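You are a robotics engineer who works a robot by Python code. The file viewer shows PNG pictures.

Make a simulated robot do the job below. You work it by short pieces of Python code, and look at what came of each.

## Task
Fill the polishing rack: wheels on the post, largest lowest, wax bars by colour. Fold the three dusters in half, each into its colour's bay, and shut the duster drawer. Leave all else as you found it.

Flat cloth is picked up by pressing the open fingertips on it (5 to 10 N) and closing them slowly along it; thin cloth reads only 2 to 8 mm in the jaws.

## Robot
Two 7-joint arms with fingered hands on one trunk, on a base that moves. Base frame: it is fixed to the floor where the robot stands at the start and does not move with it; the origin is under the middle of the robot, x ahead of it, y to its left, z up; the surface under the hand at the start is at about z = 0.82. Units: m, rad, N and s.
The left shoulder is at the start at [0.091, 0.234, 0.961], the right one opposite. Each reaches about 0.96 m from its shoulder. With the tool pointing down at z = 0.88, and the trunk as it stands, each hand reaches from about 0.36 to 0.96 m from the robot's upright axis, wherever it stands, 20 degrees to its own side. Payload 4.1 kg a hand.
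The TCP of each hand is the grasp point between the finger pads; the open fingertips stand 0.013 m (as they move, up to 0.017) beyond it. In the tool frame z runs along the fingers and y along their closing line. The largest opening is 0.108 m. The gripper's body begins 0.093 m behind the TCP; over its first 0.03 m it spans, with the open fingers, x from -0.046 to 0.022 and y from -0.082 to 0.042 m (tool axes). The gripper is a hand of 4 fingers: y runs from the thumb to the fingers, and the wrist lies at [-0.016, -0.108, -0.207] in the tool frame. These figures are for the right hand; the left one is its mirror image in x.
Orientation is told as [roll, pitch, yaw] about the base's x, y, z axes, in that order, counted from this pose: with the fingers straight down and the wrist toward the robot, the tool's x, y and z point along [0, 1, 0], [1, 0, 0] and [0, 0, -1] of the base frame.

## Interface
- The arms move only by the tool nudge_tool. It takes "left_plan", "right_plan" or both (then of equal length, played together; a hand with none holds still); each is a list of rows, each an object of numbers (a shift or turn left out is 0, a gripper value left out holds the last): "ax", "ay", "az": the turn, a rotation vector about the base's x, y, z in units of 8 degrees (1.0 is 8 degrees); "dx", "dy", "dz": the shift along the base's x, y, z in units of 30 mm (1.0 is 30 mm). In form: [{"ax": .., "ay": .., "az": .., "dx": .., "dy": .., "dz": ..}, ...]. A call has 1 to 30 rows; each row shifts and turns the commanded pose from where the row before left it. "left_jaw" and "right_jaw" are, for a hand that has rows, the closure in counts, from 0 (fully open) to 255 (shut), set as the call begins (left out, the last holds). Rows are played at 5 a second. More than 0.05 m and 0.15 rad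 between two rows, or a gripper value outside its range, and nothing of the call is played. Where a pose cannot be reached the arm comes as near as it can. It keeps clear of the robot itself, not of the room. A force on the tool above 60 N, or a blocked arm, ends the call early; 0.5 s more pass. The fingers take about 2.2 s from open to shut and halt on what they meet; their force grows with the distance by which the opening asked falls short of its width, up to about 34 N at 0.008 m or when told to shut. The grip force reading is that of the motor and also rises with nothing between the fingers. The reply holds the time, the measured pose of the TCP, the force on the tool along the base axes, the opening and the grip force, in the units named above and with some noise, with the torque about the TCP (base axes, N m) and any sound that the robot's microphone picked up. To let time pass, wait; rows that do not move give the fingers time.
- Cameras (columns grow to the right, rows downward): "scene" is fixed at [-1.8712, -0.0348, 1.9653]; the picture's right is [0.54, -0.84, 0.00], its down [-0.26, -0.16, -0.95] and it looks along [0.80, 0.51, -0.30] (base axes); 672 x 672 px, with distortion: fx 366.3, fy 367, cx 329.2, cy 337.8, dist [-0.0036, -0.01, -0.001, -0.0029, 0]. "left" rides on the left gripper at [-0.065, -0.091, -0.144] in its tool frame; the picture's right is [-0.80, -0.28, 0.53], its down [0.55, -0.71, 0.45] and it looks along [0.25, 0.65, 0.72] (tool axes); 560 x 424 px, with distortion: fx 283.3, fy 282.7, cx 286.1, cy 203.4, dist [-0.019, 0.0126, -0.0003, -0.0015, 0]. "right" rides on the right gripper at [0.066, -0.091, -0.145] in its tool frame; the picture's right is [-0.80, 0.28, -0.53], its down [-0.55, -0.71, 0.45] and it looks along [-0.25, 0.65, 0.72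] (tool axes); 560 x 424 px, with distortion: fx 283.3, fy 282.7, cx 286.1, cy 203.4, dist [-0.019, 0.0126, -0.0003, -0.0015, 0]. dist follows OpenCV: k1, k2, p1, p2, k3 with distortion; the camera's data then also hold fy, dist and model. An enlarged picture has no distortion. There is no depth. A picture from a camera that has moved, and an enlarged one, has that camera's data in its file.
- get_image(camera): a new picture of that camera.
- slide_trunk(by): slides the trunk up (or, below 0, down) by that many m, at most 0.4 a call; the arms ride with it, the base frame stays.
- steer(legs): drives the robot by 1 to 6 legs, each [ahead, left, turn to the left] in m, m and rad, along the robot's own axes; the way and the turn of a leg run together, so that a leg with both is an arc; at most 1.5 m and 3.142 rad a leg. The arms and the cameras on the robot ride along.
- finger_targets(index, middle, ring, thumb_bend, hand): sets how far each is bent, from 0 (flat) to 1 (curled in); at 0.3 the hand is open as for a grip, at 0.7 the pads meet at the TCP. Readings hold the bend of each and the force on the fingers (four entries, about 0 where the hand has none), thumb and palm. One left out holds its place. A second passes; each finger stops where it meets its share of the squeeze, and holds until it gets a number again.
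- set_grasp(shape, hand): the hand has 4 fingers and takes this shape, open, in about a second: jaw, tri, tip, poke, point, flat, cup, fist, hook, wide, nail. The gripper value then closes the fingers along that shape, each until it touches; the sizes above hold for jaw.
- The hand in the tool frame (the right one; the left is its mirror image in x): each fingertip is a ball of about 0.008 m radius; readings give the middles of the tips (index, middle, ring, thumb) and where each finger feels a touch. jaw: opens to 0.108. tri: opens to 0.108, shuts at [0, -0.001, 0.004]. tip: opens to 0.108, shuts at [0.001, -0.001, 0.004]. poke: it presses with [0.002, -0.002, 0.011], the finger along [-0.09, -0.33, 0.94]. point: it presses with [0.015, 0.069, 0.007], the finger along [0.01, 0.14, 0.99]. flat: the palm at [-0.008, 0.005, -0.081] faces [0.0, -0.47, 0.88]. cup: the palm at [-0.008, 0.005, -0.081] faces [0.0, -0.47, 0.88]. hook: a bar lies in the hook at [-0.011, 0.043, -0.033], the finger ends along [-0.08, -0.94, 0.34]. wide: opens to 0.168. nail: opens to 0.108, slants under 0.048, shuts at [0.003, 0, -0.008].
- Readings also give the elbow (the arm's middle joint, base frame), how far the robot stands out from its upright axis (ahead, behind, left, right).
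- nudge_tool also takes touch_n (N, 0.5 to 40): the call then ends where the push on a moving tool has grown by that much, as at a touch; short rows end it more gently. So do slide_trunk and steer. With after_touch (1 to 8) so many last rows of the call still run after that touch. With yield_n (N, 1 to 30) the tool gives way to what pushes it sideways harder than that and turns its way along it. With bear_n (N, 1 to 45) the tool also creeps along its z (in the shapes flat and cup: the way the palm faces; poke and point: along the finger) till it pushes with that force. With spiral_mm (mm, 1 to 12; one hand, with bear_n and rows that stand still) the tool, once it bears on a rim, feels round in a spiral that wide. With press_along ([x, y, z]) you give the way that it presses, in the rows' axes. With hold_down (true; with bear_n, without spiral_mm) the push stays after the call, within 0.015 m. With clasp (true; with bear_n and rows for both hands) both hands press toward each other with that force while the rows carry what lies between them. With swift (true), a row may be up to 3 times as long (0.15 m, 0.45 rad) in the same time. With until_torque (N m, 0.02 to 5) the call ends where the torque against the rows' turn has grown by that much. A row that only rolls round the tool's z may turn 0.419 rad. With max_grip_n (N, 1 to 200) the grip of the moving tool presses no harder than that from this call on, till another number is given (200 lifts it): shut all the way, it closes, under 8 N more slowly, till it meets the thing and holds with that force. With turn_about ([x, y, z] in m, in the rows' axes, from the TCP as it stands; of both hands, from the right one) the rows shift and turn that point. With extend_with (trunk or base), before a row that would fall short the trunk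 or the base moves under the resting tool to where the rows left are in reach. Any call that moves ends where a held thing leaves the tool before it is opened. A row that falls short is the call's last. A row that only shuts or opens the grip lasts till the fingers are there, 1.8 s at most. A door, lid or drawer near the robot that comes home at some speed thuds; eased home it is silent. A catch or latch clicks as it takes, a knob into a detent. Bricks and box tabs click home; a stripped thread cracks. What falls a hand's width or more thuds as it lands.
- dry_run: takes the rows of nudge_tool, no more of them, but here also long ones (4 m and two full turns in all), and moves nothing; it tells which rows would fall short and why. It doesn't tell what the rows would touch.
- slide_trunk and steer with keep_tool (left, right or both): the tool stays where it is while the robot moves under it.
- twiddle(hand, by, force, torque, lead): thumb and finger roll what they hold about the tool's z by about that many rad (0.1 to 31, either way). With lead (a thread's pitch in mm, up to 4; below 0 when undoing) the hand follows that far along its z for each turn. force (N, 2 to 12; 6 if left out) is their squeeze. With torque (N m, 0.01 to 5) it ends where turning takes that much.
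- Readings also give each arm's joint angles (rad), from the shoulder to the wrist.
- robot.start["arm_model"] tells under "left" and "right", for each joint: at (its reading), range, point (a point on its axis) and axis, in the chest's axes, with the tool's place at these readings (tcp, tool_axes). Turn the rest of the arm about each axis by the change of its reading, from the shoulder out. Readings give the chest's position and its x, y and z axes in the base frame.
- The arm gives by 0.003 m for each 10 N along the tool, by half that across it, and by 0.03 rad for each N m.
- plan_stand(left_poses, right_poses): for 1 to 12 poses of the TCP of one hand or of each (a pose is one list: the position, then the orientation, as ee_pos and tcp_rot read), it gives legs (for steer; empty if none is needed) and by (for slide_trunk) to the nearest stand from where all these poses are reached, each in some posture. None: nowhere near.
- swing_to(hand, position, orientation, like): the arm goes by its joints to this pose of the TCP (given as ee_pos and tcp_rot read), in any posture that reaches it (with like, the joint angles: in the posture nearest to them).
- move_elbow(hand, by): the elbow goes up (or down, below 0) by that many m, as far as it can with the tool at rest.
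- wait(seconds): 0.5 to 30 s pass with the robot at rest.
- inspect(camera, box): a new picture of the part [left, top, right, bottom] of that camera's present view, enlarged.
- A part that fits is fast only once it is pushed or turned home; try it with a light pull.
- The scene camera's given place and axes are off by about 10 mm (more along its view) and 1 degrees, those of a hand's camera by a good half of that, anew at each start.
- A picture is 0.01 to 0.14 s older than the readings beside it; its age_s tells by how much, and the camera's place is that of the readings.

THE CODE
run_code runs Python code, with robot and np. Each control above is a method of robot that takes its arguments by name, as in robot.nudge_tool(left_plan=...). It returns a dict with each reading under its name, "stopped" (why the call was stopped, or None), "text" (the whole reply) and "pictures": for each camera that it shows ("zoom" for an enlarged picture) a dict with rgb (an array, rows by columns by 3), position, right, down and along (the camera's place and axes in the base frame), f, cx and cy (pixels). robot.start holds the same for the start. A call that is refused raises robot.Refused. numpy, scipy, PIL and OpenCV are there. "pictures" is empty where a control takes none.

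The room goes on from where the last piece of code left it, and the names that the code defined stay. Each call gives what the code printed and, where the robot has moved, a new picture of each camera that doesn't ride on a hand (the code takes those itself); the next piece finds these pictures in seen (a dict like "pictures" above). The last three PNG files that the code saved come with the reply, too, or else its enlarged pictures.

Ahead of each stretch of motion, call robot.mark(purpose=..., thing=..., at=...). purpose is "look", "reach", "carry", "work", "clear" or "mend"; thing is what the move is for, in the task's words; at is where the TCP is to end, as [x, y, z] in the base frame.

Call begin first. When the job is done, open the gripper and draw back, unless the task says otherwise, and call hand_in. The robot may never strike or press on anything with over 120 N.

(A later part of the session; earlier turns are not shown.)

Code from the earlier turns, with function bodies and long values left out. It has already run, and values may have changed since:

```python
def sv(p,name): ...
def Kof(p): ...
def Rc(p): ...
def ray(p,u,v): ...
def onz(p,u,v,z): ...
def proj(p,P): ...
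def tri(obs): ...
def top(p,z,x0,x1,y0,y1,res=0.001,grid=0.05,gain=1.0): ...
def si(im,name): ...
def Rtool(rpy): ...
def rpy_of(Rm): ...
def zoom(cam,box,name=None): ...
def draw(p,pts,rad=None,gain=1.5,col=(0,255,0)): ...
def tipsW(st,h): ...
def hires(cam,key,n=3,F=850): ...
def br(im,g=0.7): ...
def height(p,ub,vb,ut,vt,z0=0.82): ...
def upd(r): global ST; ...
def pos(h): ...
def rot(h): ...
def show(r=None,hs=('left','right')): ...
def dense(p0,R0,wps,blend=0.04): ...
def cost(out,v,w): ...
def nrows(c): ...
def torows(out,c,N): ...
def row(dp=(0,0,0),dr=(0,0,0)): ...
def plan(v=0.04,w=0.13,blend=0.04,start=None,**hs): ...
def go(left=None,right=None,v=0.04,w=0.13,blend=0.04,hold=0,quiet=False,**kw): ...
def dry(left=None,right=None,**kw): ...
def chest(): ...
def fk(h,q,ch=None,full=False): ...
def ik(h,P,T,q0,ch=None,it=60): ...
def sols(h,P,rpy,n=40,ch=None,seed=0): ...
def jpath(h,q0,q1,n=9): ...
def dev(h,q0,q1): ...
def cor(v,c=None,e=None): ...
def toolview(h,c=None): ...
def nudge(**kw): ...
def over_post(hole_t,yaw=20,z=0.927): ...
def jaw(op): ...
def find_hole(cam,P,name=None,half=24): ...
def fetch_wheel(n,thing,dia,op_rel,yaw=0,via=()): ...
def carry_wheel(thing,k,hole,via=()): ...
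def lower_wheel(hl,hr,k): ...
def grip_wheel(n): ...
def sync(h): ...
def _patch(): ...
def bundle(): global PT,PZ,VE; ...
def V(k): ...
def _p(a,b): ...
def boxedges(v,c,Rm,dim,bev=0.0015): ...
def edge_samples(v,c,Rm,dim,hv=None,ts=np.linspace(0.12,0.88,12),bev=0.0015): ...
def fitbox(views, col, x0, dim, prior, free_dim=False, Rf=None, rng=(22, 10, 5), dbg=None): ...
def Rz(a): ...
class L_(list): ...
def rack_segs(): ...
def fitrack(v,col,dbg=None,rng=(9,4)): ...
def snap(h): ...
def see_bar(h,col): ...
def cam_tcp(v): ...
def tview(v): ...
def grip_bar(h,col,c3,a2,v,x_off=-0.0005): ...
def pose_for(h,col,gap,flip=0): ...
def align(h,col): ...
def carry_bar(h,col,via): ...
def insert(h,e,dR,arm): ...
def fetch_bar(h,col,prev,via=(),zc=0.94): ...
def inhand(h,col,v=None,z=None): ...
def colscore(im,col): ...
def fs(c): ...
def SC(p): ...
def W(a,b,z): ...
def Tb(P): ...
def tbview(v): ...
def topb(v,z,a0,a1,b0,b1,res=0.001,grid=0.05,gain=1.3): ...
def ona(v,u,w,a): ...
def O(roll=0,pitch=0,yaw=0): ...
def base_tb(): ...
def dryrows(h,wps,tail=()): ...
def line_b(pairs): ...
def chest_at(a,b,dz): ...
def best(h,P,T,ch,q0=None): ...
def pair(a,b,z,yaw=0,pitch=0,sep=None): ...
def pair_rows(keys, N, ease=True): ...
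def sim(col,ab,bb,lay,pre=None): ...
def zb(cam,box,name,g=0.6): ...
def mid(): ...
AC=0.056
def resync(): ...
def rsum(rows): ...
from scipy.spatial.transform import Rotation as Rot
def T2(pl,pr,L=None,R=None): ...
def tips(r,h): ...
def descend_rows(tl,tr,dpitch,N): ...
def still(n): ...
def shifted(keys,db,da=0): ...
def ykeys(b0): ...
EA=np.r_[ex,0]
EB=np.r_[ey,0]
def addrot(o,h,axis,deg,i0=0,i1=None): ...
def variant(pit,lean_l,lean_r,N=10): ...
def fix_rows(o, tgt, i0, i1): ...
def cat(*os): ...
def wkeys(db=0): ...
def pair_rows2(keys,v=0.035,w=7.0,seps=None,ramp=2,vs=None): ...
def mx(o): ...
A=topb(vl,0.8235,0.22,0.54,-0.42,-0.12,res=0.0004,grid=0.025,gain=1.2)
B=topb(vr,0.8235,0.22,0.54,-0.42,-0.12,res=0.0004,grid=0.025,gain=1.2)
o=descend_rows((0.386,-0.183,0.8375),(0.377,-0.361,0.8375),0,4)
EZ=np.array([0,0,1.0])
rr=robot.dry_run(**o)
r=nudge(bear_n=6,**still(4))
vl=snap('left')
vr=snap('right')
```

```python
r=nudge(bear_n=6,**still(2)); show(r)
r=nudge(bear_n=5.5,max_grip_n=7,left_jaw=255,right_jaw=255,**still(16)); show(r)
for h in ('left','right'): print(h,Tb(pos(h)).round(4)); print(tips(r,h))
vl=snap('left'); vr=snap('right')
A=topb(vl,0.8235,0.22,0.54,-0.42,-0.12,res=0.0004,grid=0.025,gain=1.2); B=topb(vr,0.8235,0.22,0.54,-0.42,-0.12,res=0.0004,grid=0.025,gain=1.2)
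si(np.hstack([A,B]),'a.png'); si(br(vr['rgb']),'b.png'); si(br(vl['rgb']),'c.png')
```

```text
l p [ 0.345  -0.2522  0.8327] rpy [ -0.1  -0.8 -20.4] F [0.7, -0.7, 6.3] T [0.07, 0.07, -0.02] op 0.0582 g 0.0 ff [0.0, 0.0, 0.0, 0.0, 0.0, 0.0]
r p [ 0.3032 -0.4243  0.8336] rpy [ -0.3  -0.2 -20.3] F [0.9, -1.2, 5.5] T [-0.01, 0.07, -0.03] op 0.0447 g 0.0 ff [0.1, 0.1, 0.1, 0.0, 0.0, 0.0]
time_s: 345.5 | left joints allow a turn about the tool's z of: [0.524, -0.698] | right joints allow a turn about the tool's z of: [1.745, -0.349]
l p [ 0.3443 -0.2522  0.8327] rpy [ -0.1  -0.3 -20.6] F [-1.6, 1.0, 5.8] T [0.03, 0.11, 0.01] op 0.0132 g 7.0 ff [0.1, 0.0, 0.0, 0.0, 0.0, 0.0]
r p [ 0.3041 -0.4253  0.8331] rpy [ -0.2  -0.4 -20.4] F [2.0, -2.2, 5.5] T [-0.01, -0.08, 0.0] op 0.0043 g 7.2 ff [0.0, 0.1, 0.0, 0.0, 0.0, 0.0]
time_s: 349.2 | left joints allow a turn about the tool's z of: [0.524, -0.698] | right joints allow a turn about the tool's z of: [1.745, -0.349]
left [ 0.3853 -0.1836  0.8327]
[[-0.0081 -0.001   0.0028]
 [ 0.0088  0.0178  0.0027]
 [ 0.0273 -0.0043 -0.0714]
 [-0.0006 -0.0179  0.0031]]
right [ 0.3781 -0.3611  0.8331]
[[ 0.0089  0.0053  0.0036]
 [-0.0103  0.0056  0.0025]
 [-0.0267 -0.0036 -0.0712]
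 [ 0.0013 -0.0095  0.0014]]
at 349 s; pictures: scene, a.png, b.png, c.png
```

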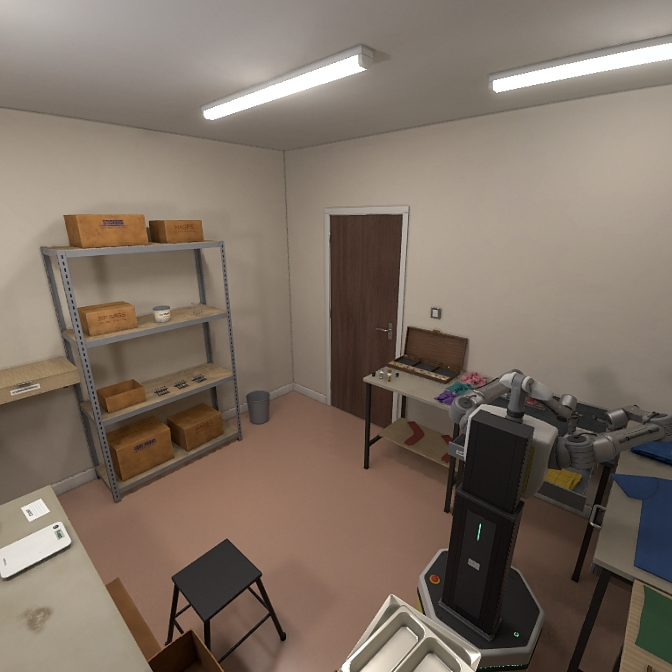

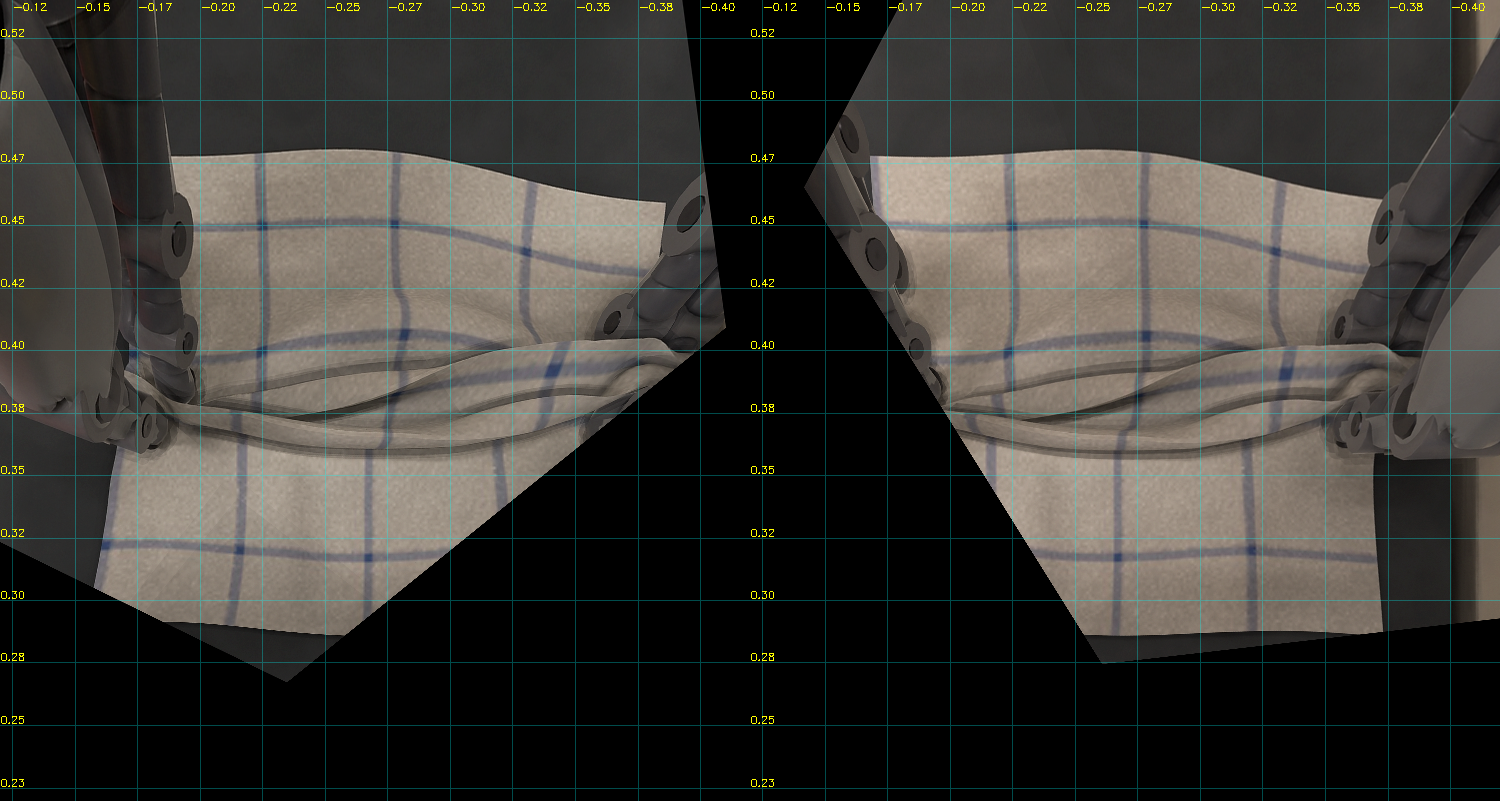

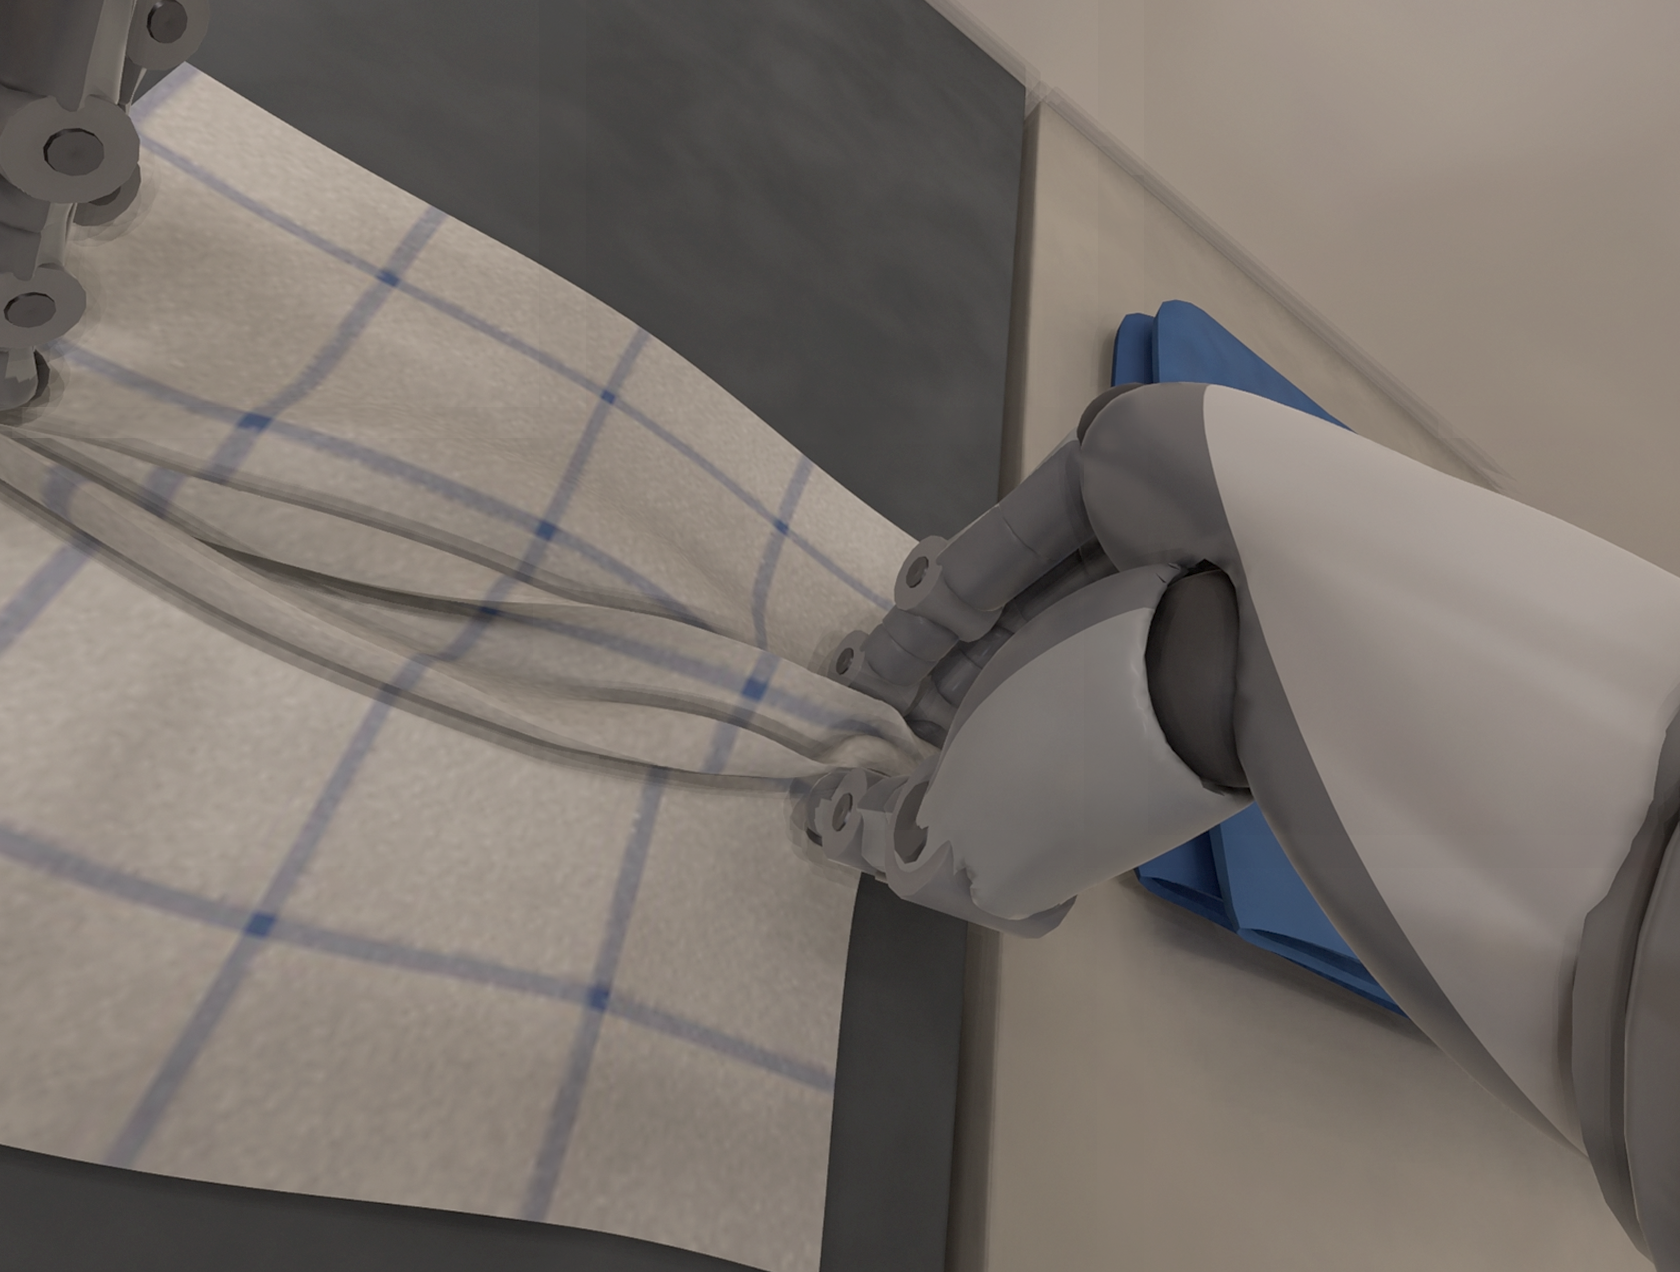

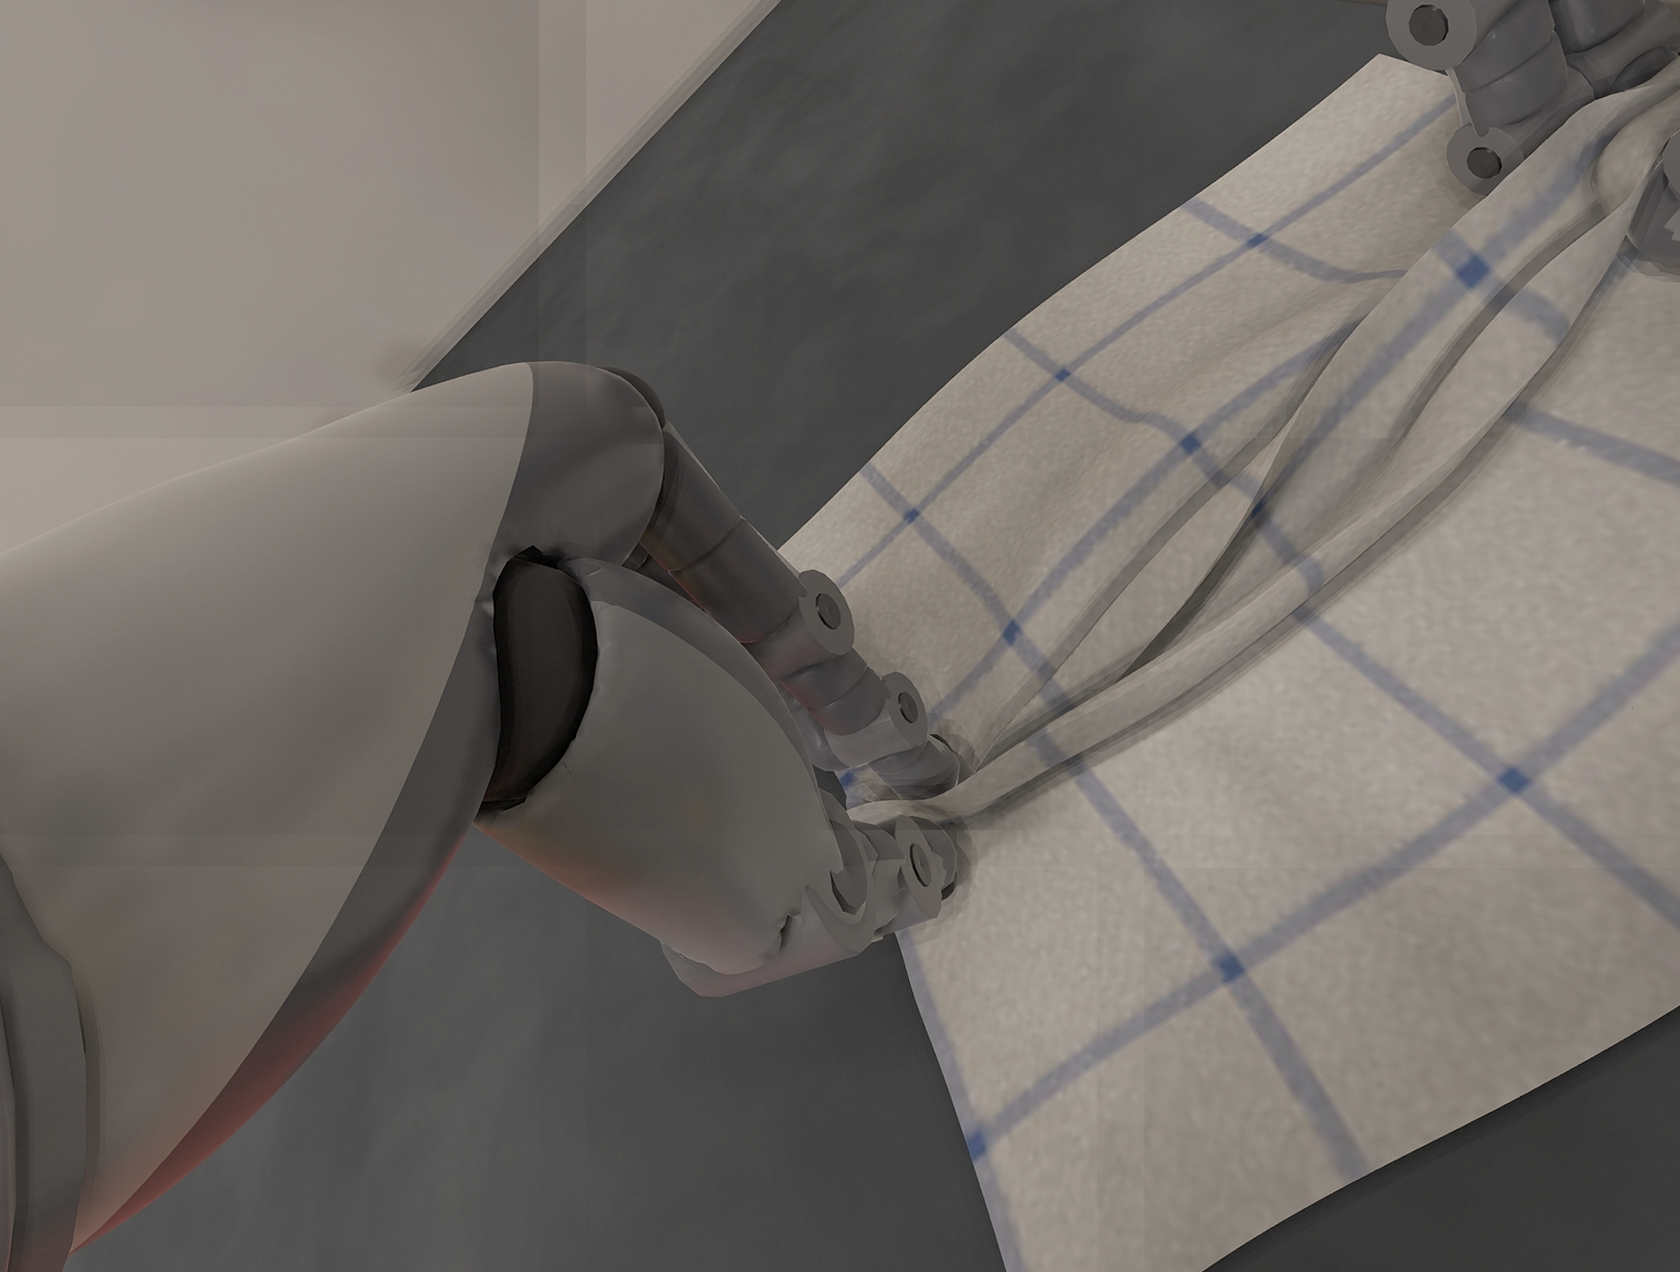

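```python
resync()
m=mid()[0]; print(m); SEP=0.0885
def liftrows(N=11):
    wts=np.array([0.25,0.5,0.8,1.1,1.3,1.4,1.4,1.3,1.1,0.8,0.4]); wts/=wts.sum()
    o={h+'_plan':[row((0,0,0.127*w_)) for w_ in wts] for h in ('left','right')}
    return fix_rows(o,pair(0.379,m[1],0.96,0,-0.3,sep=0.0885),3,11)
oU=liftrows(); print(mx(oU), robot.dry_run(**oU)['text'].split('left fingertips')[0][:200])
oUc=fix_rows({h+'_plan':[row() for _ in range(3)] for h in ('left','right')},pair(0.379,m[1],0.96,0,-0.3,sep=0.0885),0,3)
def lay(b0): return [(AC,b0,0.90,-90,0),(AC,b0-0.006,0.862,-90,0),(AC,b0-0.035,0.83,-90,0),(AC,b0-0.075,0.785,-90,0),(AC,b0-0.125,0.742,-90,0)]
routes={
 'A':[(0.33,-0.19,0.966,-28,0),(0.22,-0.08,0.964,-62,0),(0.10,0.02,0.952,-85,0)],
 'B':[(0.36,-0.21,0.966,-35,0),(0.28,-0.11,0.964,-68,0),(0.12,0.02,0.952,-87,0)],
 'C':[(0.35,-0.16,0.966,-10,0),(0.29,-0.04,0.964,-35,0),(0.19,0.02,0.96,-65,0),(0.10,0.05,0.95,-85,0)],
 'D':[(0.37,-0.15,0.966,-25,0),(0.31,-0.03,0.964,-60,0),(0.12,0.045,0.952,-87,0)],
}
for nm,rt in routes.items():
    kk=[(0.379,m[1],0.96,0,-0.3)]+rt+lay(0.068)
    oc=pair_rows(kk,27,ease=False)
    print(nm,robot.dry_run(**cat(oUc,oc))['text'].split('left fingertips')[0][:330].strip())
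```

```text
[ 0.3815 -0.2724  0.8326]
(11, np.float64(0.0173), np.float64(1.24)) every row is in reach

A left hand would fall short: row 27 (row 27: the arm would meet the other arm; short by 0.003 m and 0.0 rad; another posture of the arm reaches the last pose; with extend_with the robot looks for a place from which the rows are in reach)
B left hand would fall short: row 28 (row 28: the arm would meet the other arm; short by 0.022 m and 0.0 rad; another posture of the arm reaches the last pose; with extend_with the robot looks for a place from which the rows are in reach)
C every row is in reach
D every row is in reach
at 349 s; pictures: scene
```

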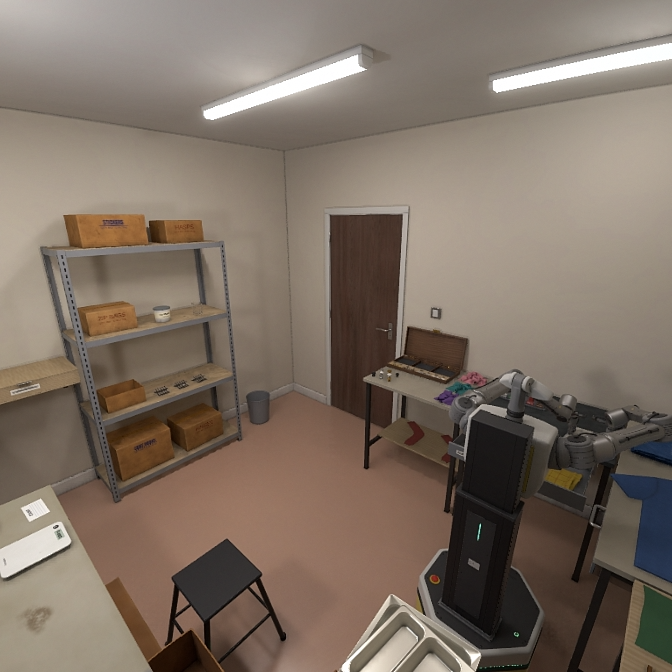

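```python
robot.mark(purpose="carry",thing="white duster",at=[float(x) for x in W(AC+SEP,-0.055,0.742)])
r=nudge(**oU); show(r)
for h in ('left','right'): print(h,Tb(pos(h)).round(4)); print(tips(r,h))
vl=snap('left'); vr=snap('right')
si(br(vr['rgb']),'b.png'); si(br(vl['rgb']),'a.png'); zb('scene',[565,385,635,455],'c.png')
```

```text
l p [ 0.3397 -0.2516  0.9568] rpy [ -0.2  -0.2 -10.9] F [-0.2, -0.5, 0.8] T [0.05, 0.01, 0.01] op 0.0122 g 6.8 ff [0.0, 0.0, 0.0, 0.1, 0.0, 0.1]
r p [ 0.3042 -0.4255  0.9557] rpy [ -0.1   0.1 -10.5] F [-1.0, 0.7, 0.1] T [-0.02, -0.04, -0.02] op 0.0 g 6.6 ff [0.0, 0.0, 0.0, 0.0, 0.0, 0.0]
time_s: 351.9 | left joints allow a turn about the tool's z of: [1.222, -0.524] | right joints allow a turn about the tool's z of: [1.92, -0.175]
left [ 0.3807 -0.1838  0.9568]
[[-0.0094  0.0004  0.0044]
 [ 0.0081  0.0177  0.0031]
 [ 0.0273 -0.0043 -0.0714]
 [ 0.0006 -0.0137  0.0024]]
right [ 0.3782 -0.3613  0.9557]
[[ 0.0086  0.0033  0.0037]
 [-0.0095  0.0031  0.0036]
 [-0.0267 -0.0036 -0.0712]
 [ 0.0009 -0.011   0.0031]]
at 353 s; pictures: scene, b.png, a.png, c.png
```

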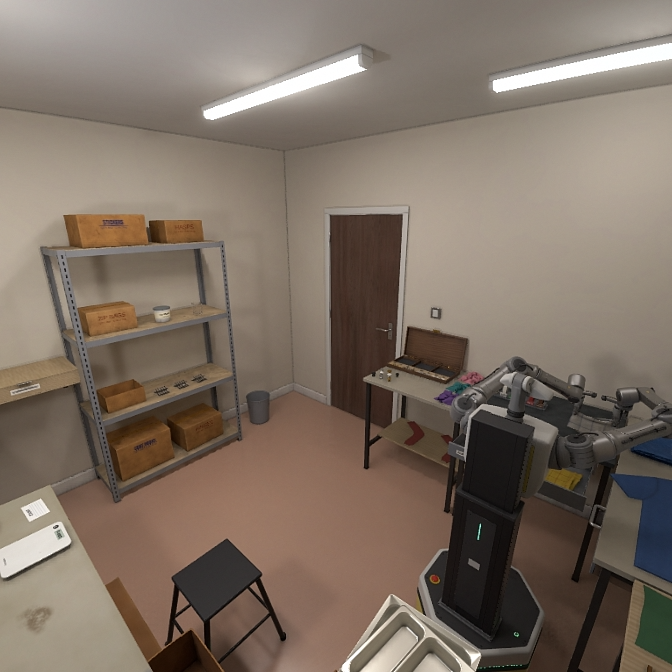

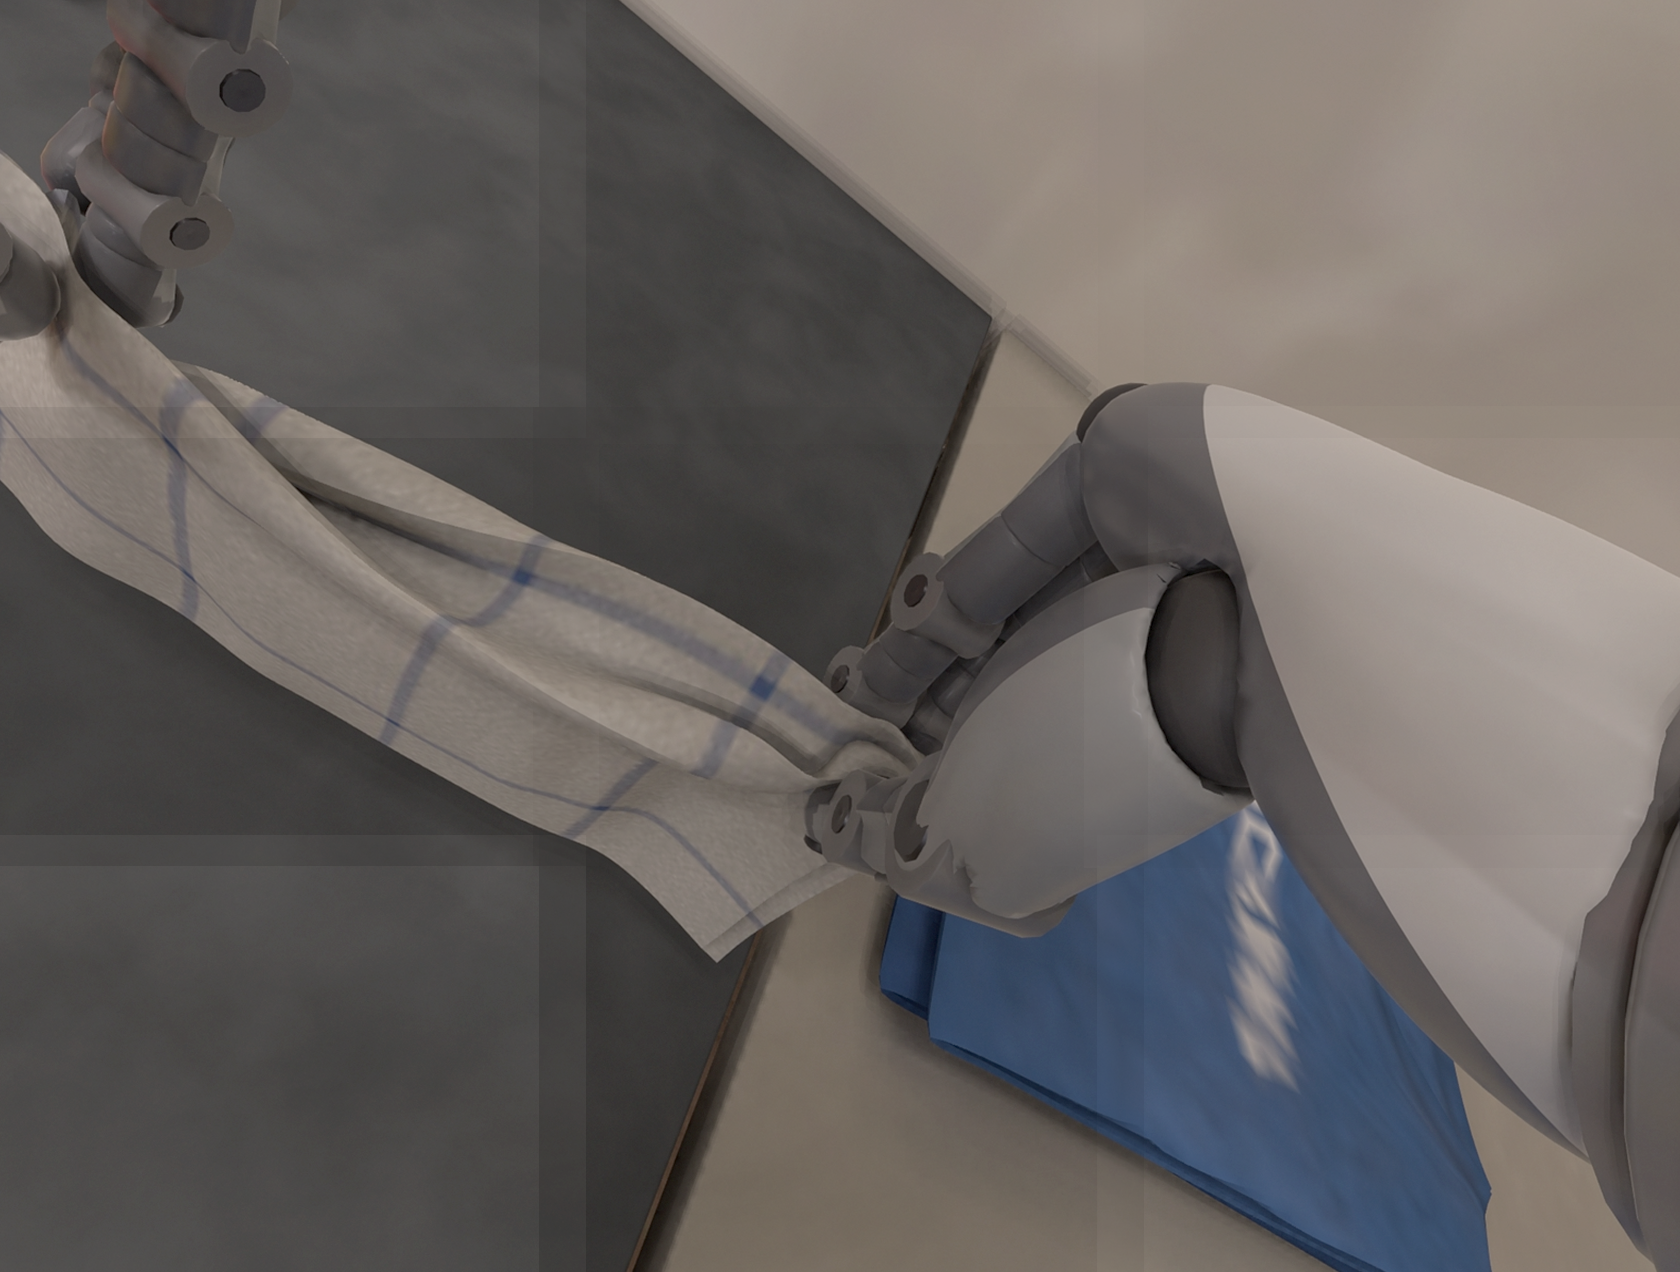

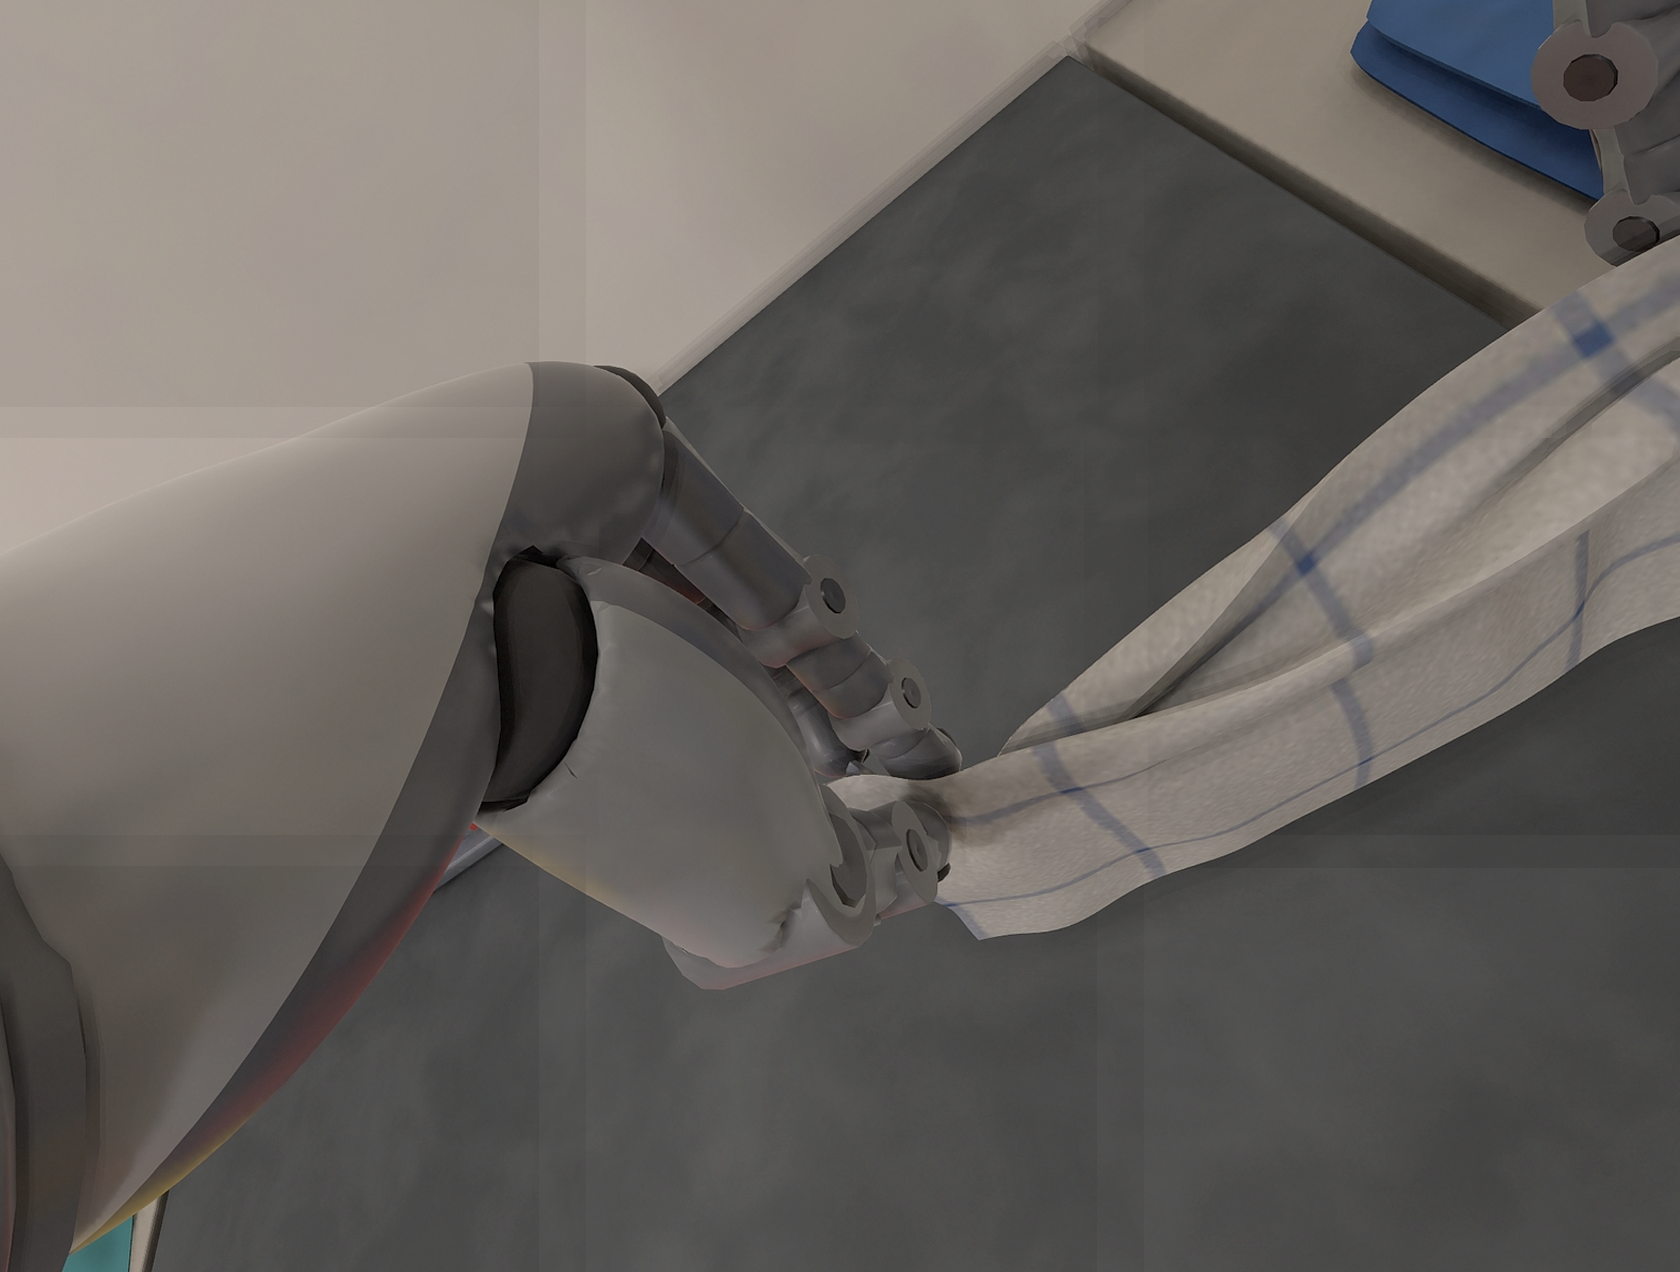

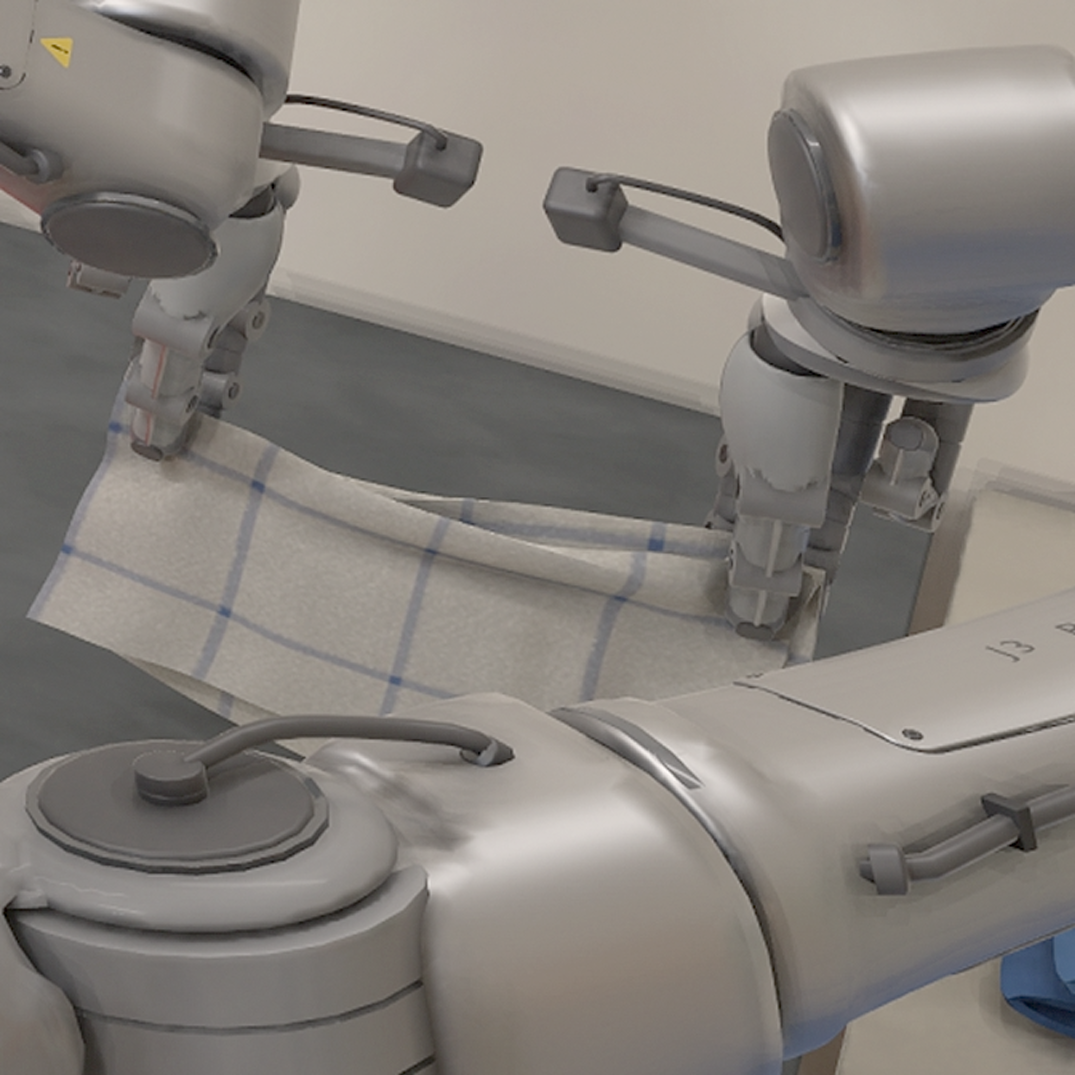

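```python
resync(); m=mid()[0]
best_=None
for nm in ('D','C'):
    kk=[(m[0],m[1],m[2],0,0)]+routes[nm]+[(AC,0.066,0.915,-90,0),(AC,0.066,0.875,-90,0)]
    oc=pair_rows2(kk,v=0.034,w=6.0)
    oc=fix_rows(oc,pair(AC,0.066,0.875,-90,0,sep=0.0882),2,len(oc['left_plan'])-3)
    n_=len(oc['left_plan'])
    ot=pair_rows([(AC,0.066,0.875,-90,0),(AC,0.055,0.838,-90,0),(AC,0.02,0.805,-90,1),(AC,-0.035,0.742,-90,3)],max(2,30-n_),ease=False)
    t1=robot.dry_run(**oc)['text'].split('left fingertips')[0][:300].strip()
    t2=robot.dry_run(**cat(oc,ot))['text'].split('left fingertips')[0][:300].strip() if n_<=28 else 'n/a'
    print(nm,mx(oc),t1,'|',t2)
    if best_ is None and t1.startswith('every') and t2.startswith('every'): best_=oc
if best_ is not None:
    r=nudge(**best_); show(r)
    for h in ('left','right'): print(h,Tb(pos(h)).round(4),r[h+'_joint angles'])
    vl=snap('left'); vr=snap('right')
    si(br(vr['rgb']),'b.png'); si(br(vl['rgb']),'a.png')
```

```text
D (23, np.float64(0.0383), np.float64(6.14)) left hand would fall short: row 20 (row 20: the arm would meet the other arm; short by 0.029 m and 0.017 rad; another posture of the arm reaches the last pose; with extend_with the robot looks for a place from which the rows are in reach) | left hand would fall short: row 20 (row 20: the arm would meet the other arm; short by 0.029 m and 0.017 rad; another posture of the arm reaches the last pose; with extend_with the robot looks for a place from which the rows are in reach)
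C (22, np.float64(0.0375), np.float64(6.59)) every row is in reach | left hand would fall short: row 25 (row 25: the arm would meet the other arm; short by 0.013 m and 0.0 rad; another posture of the arm reaches the last pose; with extend_with the robot looks for a place from which the rows are in reach)
at 353 s; pictures: scene
```

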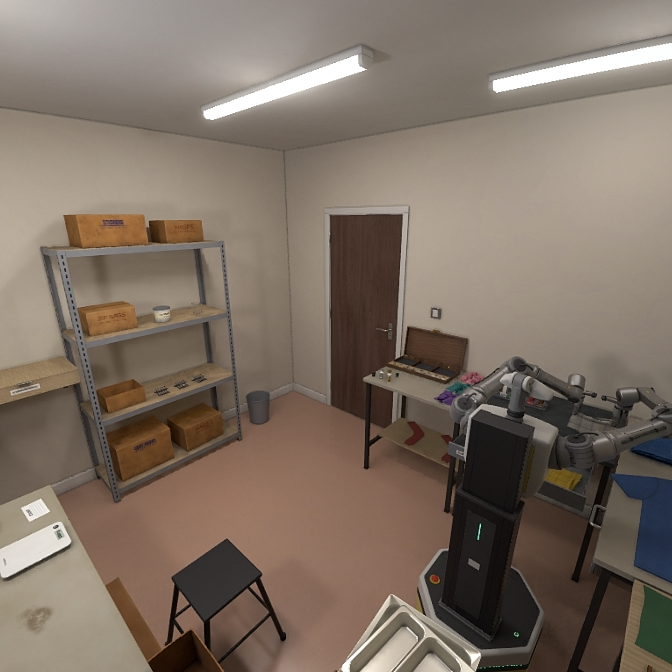

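```python
def leanpair(a_,b_,z_,pit,ll,lr,sep=0.0882):
    (Pl,Rl),(Pr,Rr)=pair(a_,b_,z_,-90,pit,sep=sep)
    return (Pl,Rot.from_rotvec(EB*np.radians(ll)).as_matrix()@Rl),(Pr,Rot.from_rotvec(-EB*np.radians(lr)).as_matrix()@Rr)
okk={}
for nm in ('C','D','A'):
  for ll,lr in ((1.5,2),(2,4)):
    kk=[(m[0],m[1],m[2],0,0)]+routes[nm]+[(AC,0.066,0.915,-90,0),(AC,0.066,0.875,-90,0)]
    oc=pair_rows2(kk,v=0.034,w=6.0); n_=len(oc['left_plan'])
    oc=fix_rows(oc,leanpair(AC,0.066,0.875,0,ll,lr),8,n_-4)
    ot=pair_rows([(AC,0.066,0.875,-90,0),(AC,0.055,0.838,-90,0),(AC,0.02,0.805,-90,1),(AC,-0.035,0.742,-90,2)],max(2,30-n_),ease=False)
    t2=robot.dry_run(**cat(oc,ot))['text'].split('left fingertips')[0][:200].strip()
    print(nm,ll,lr,mx(oc),t2)
    if t2.startswith('every'): okk[(nm,ll,lr)]=oc
print(list(okk))
```

```text
C 1.5 2 (22, np.float64(0.0375), np.float64(6.6)) every row is in reach
C 2 4 (22, np.float64(0.0375), np.float64(6.61)) every row is in reach
D 1.5 2 (23, np.float64(0.0384), np.float64(6.12)) every row is in reach
D 2 4 (23, np.float64(0.0384), np.float64(6.12)) every row is in reach
A 1.5 2 (21, np.float64(0.0413), np.float64(6.26)) every row is in reach
A 2 4 (21, np.float64(0.0413), np.float64(6.26)) every row is in reach
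[('C', 1.5, 2), ('C', 2, 4), ('D', 1.5, 2), ('D', 2, 4), ('A', 1.5, 2), ('A', 2, 4)]
at 353 s; pictures: scene
```

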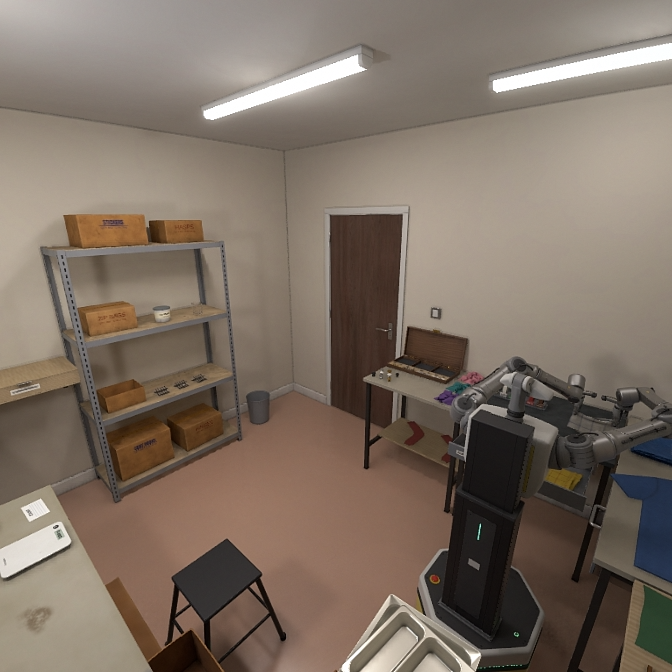

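```python
r=nudge(**okk[('A',2,4)]); show(r)
for h in ('left','right'): print(h,Tb(pos(h)).round(4),r[h+'_joint angles'])
vl=snap('left'); vr=snap('right')
si(br(vr['rgb']),'b.png'); si(br(vl['rgb']),'a.png')
```

```text
l p [0.1541 0.0398 0.875 ] rpy [  -2.    -0.2 -100.6] F [0.3, -1.2, 0.0] T [-0.03, -0.04, 0.03] op 0.0126 g 6.5 ff [0.0, 0.0, 0.1, 0.1, 0.0, 0.0]
r p [-0.0193  0.0722  0.8765] rpy [   4.2    0.  -100.7] F [-0.2, 0.6, 0.2] T [-0.03, 0.01, -0.02] op 0.0 g 7.2 ff [0.0, 0.0, 0.0, 0.0, 0.0, 0.0]
time_s: 358.1 | left joints allow a turn about the tool's z of: [2.094, 0.0] | right joints allow a turn about the tool's z of: [0.175, -4.189]
left [0.144  0.0678 0.875 ] [1.55, 1.147, -1.545, 2.082, 2.012, -0.723, -0.524]
right [-0.0324  0.0673  0.8765] [2.058, 0.04, -1.737, 1.55, -1.098, 1.662, 0.166]
at 359 s; pictures: scene, b.png, a.png
```

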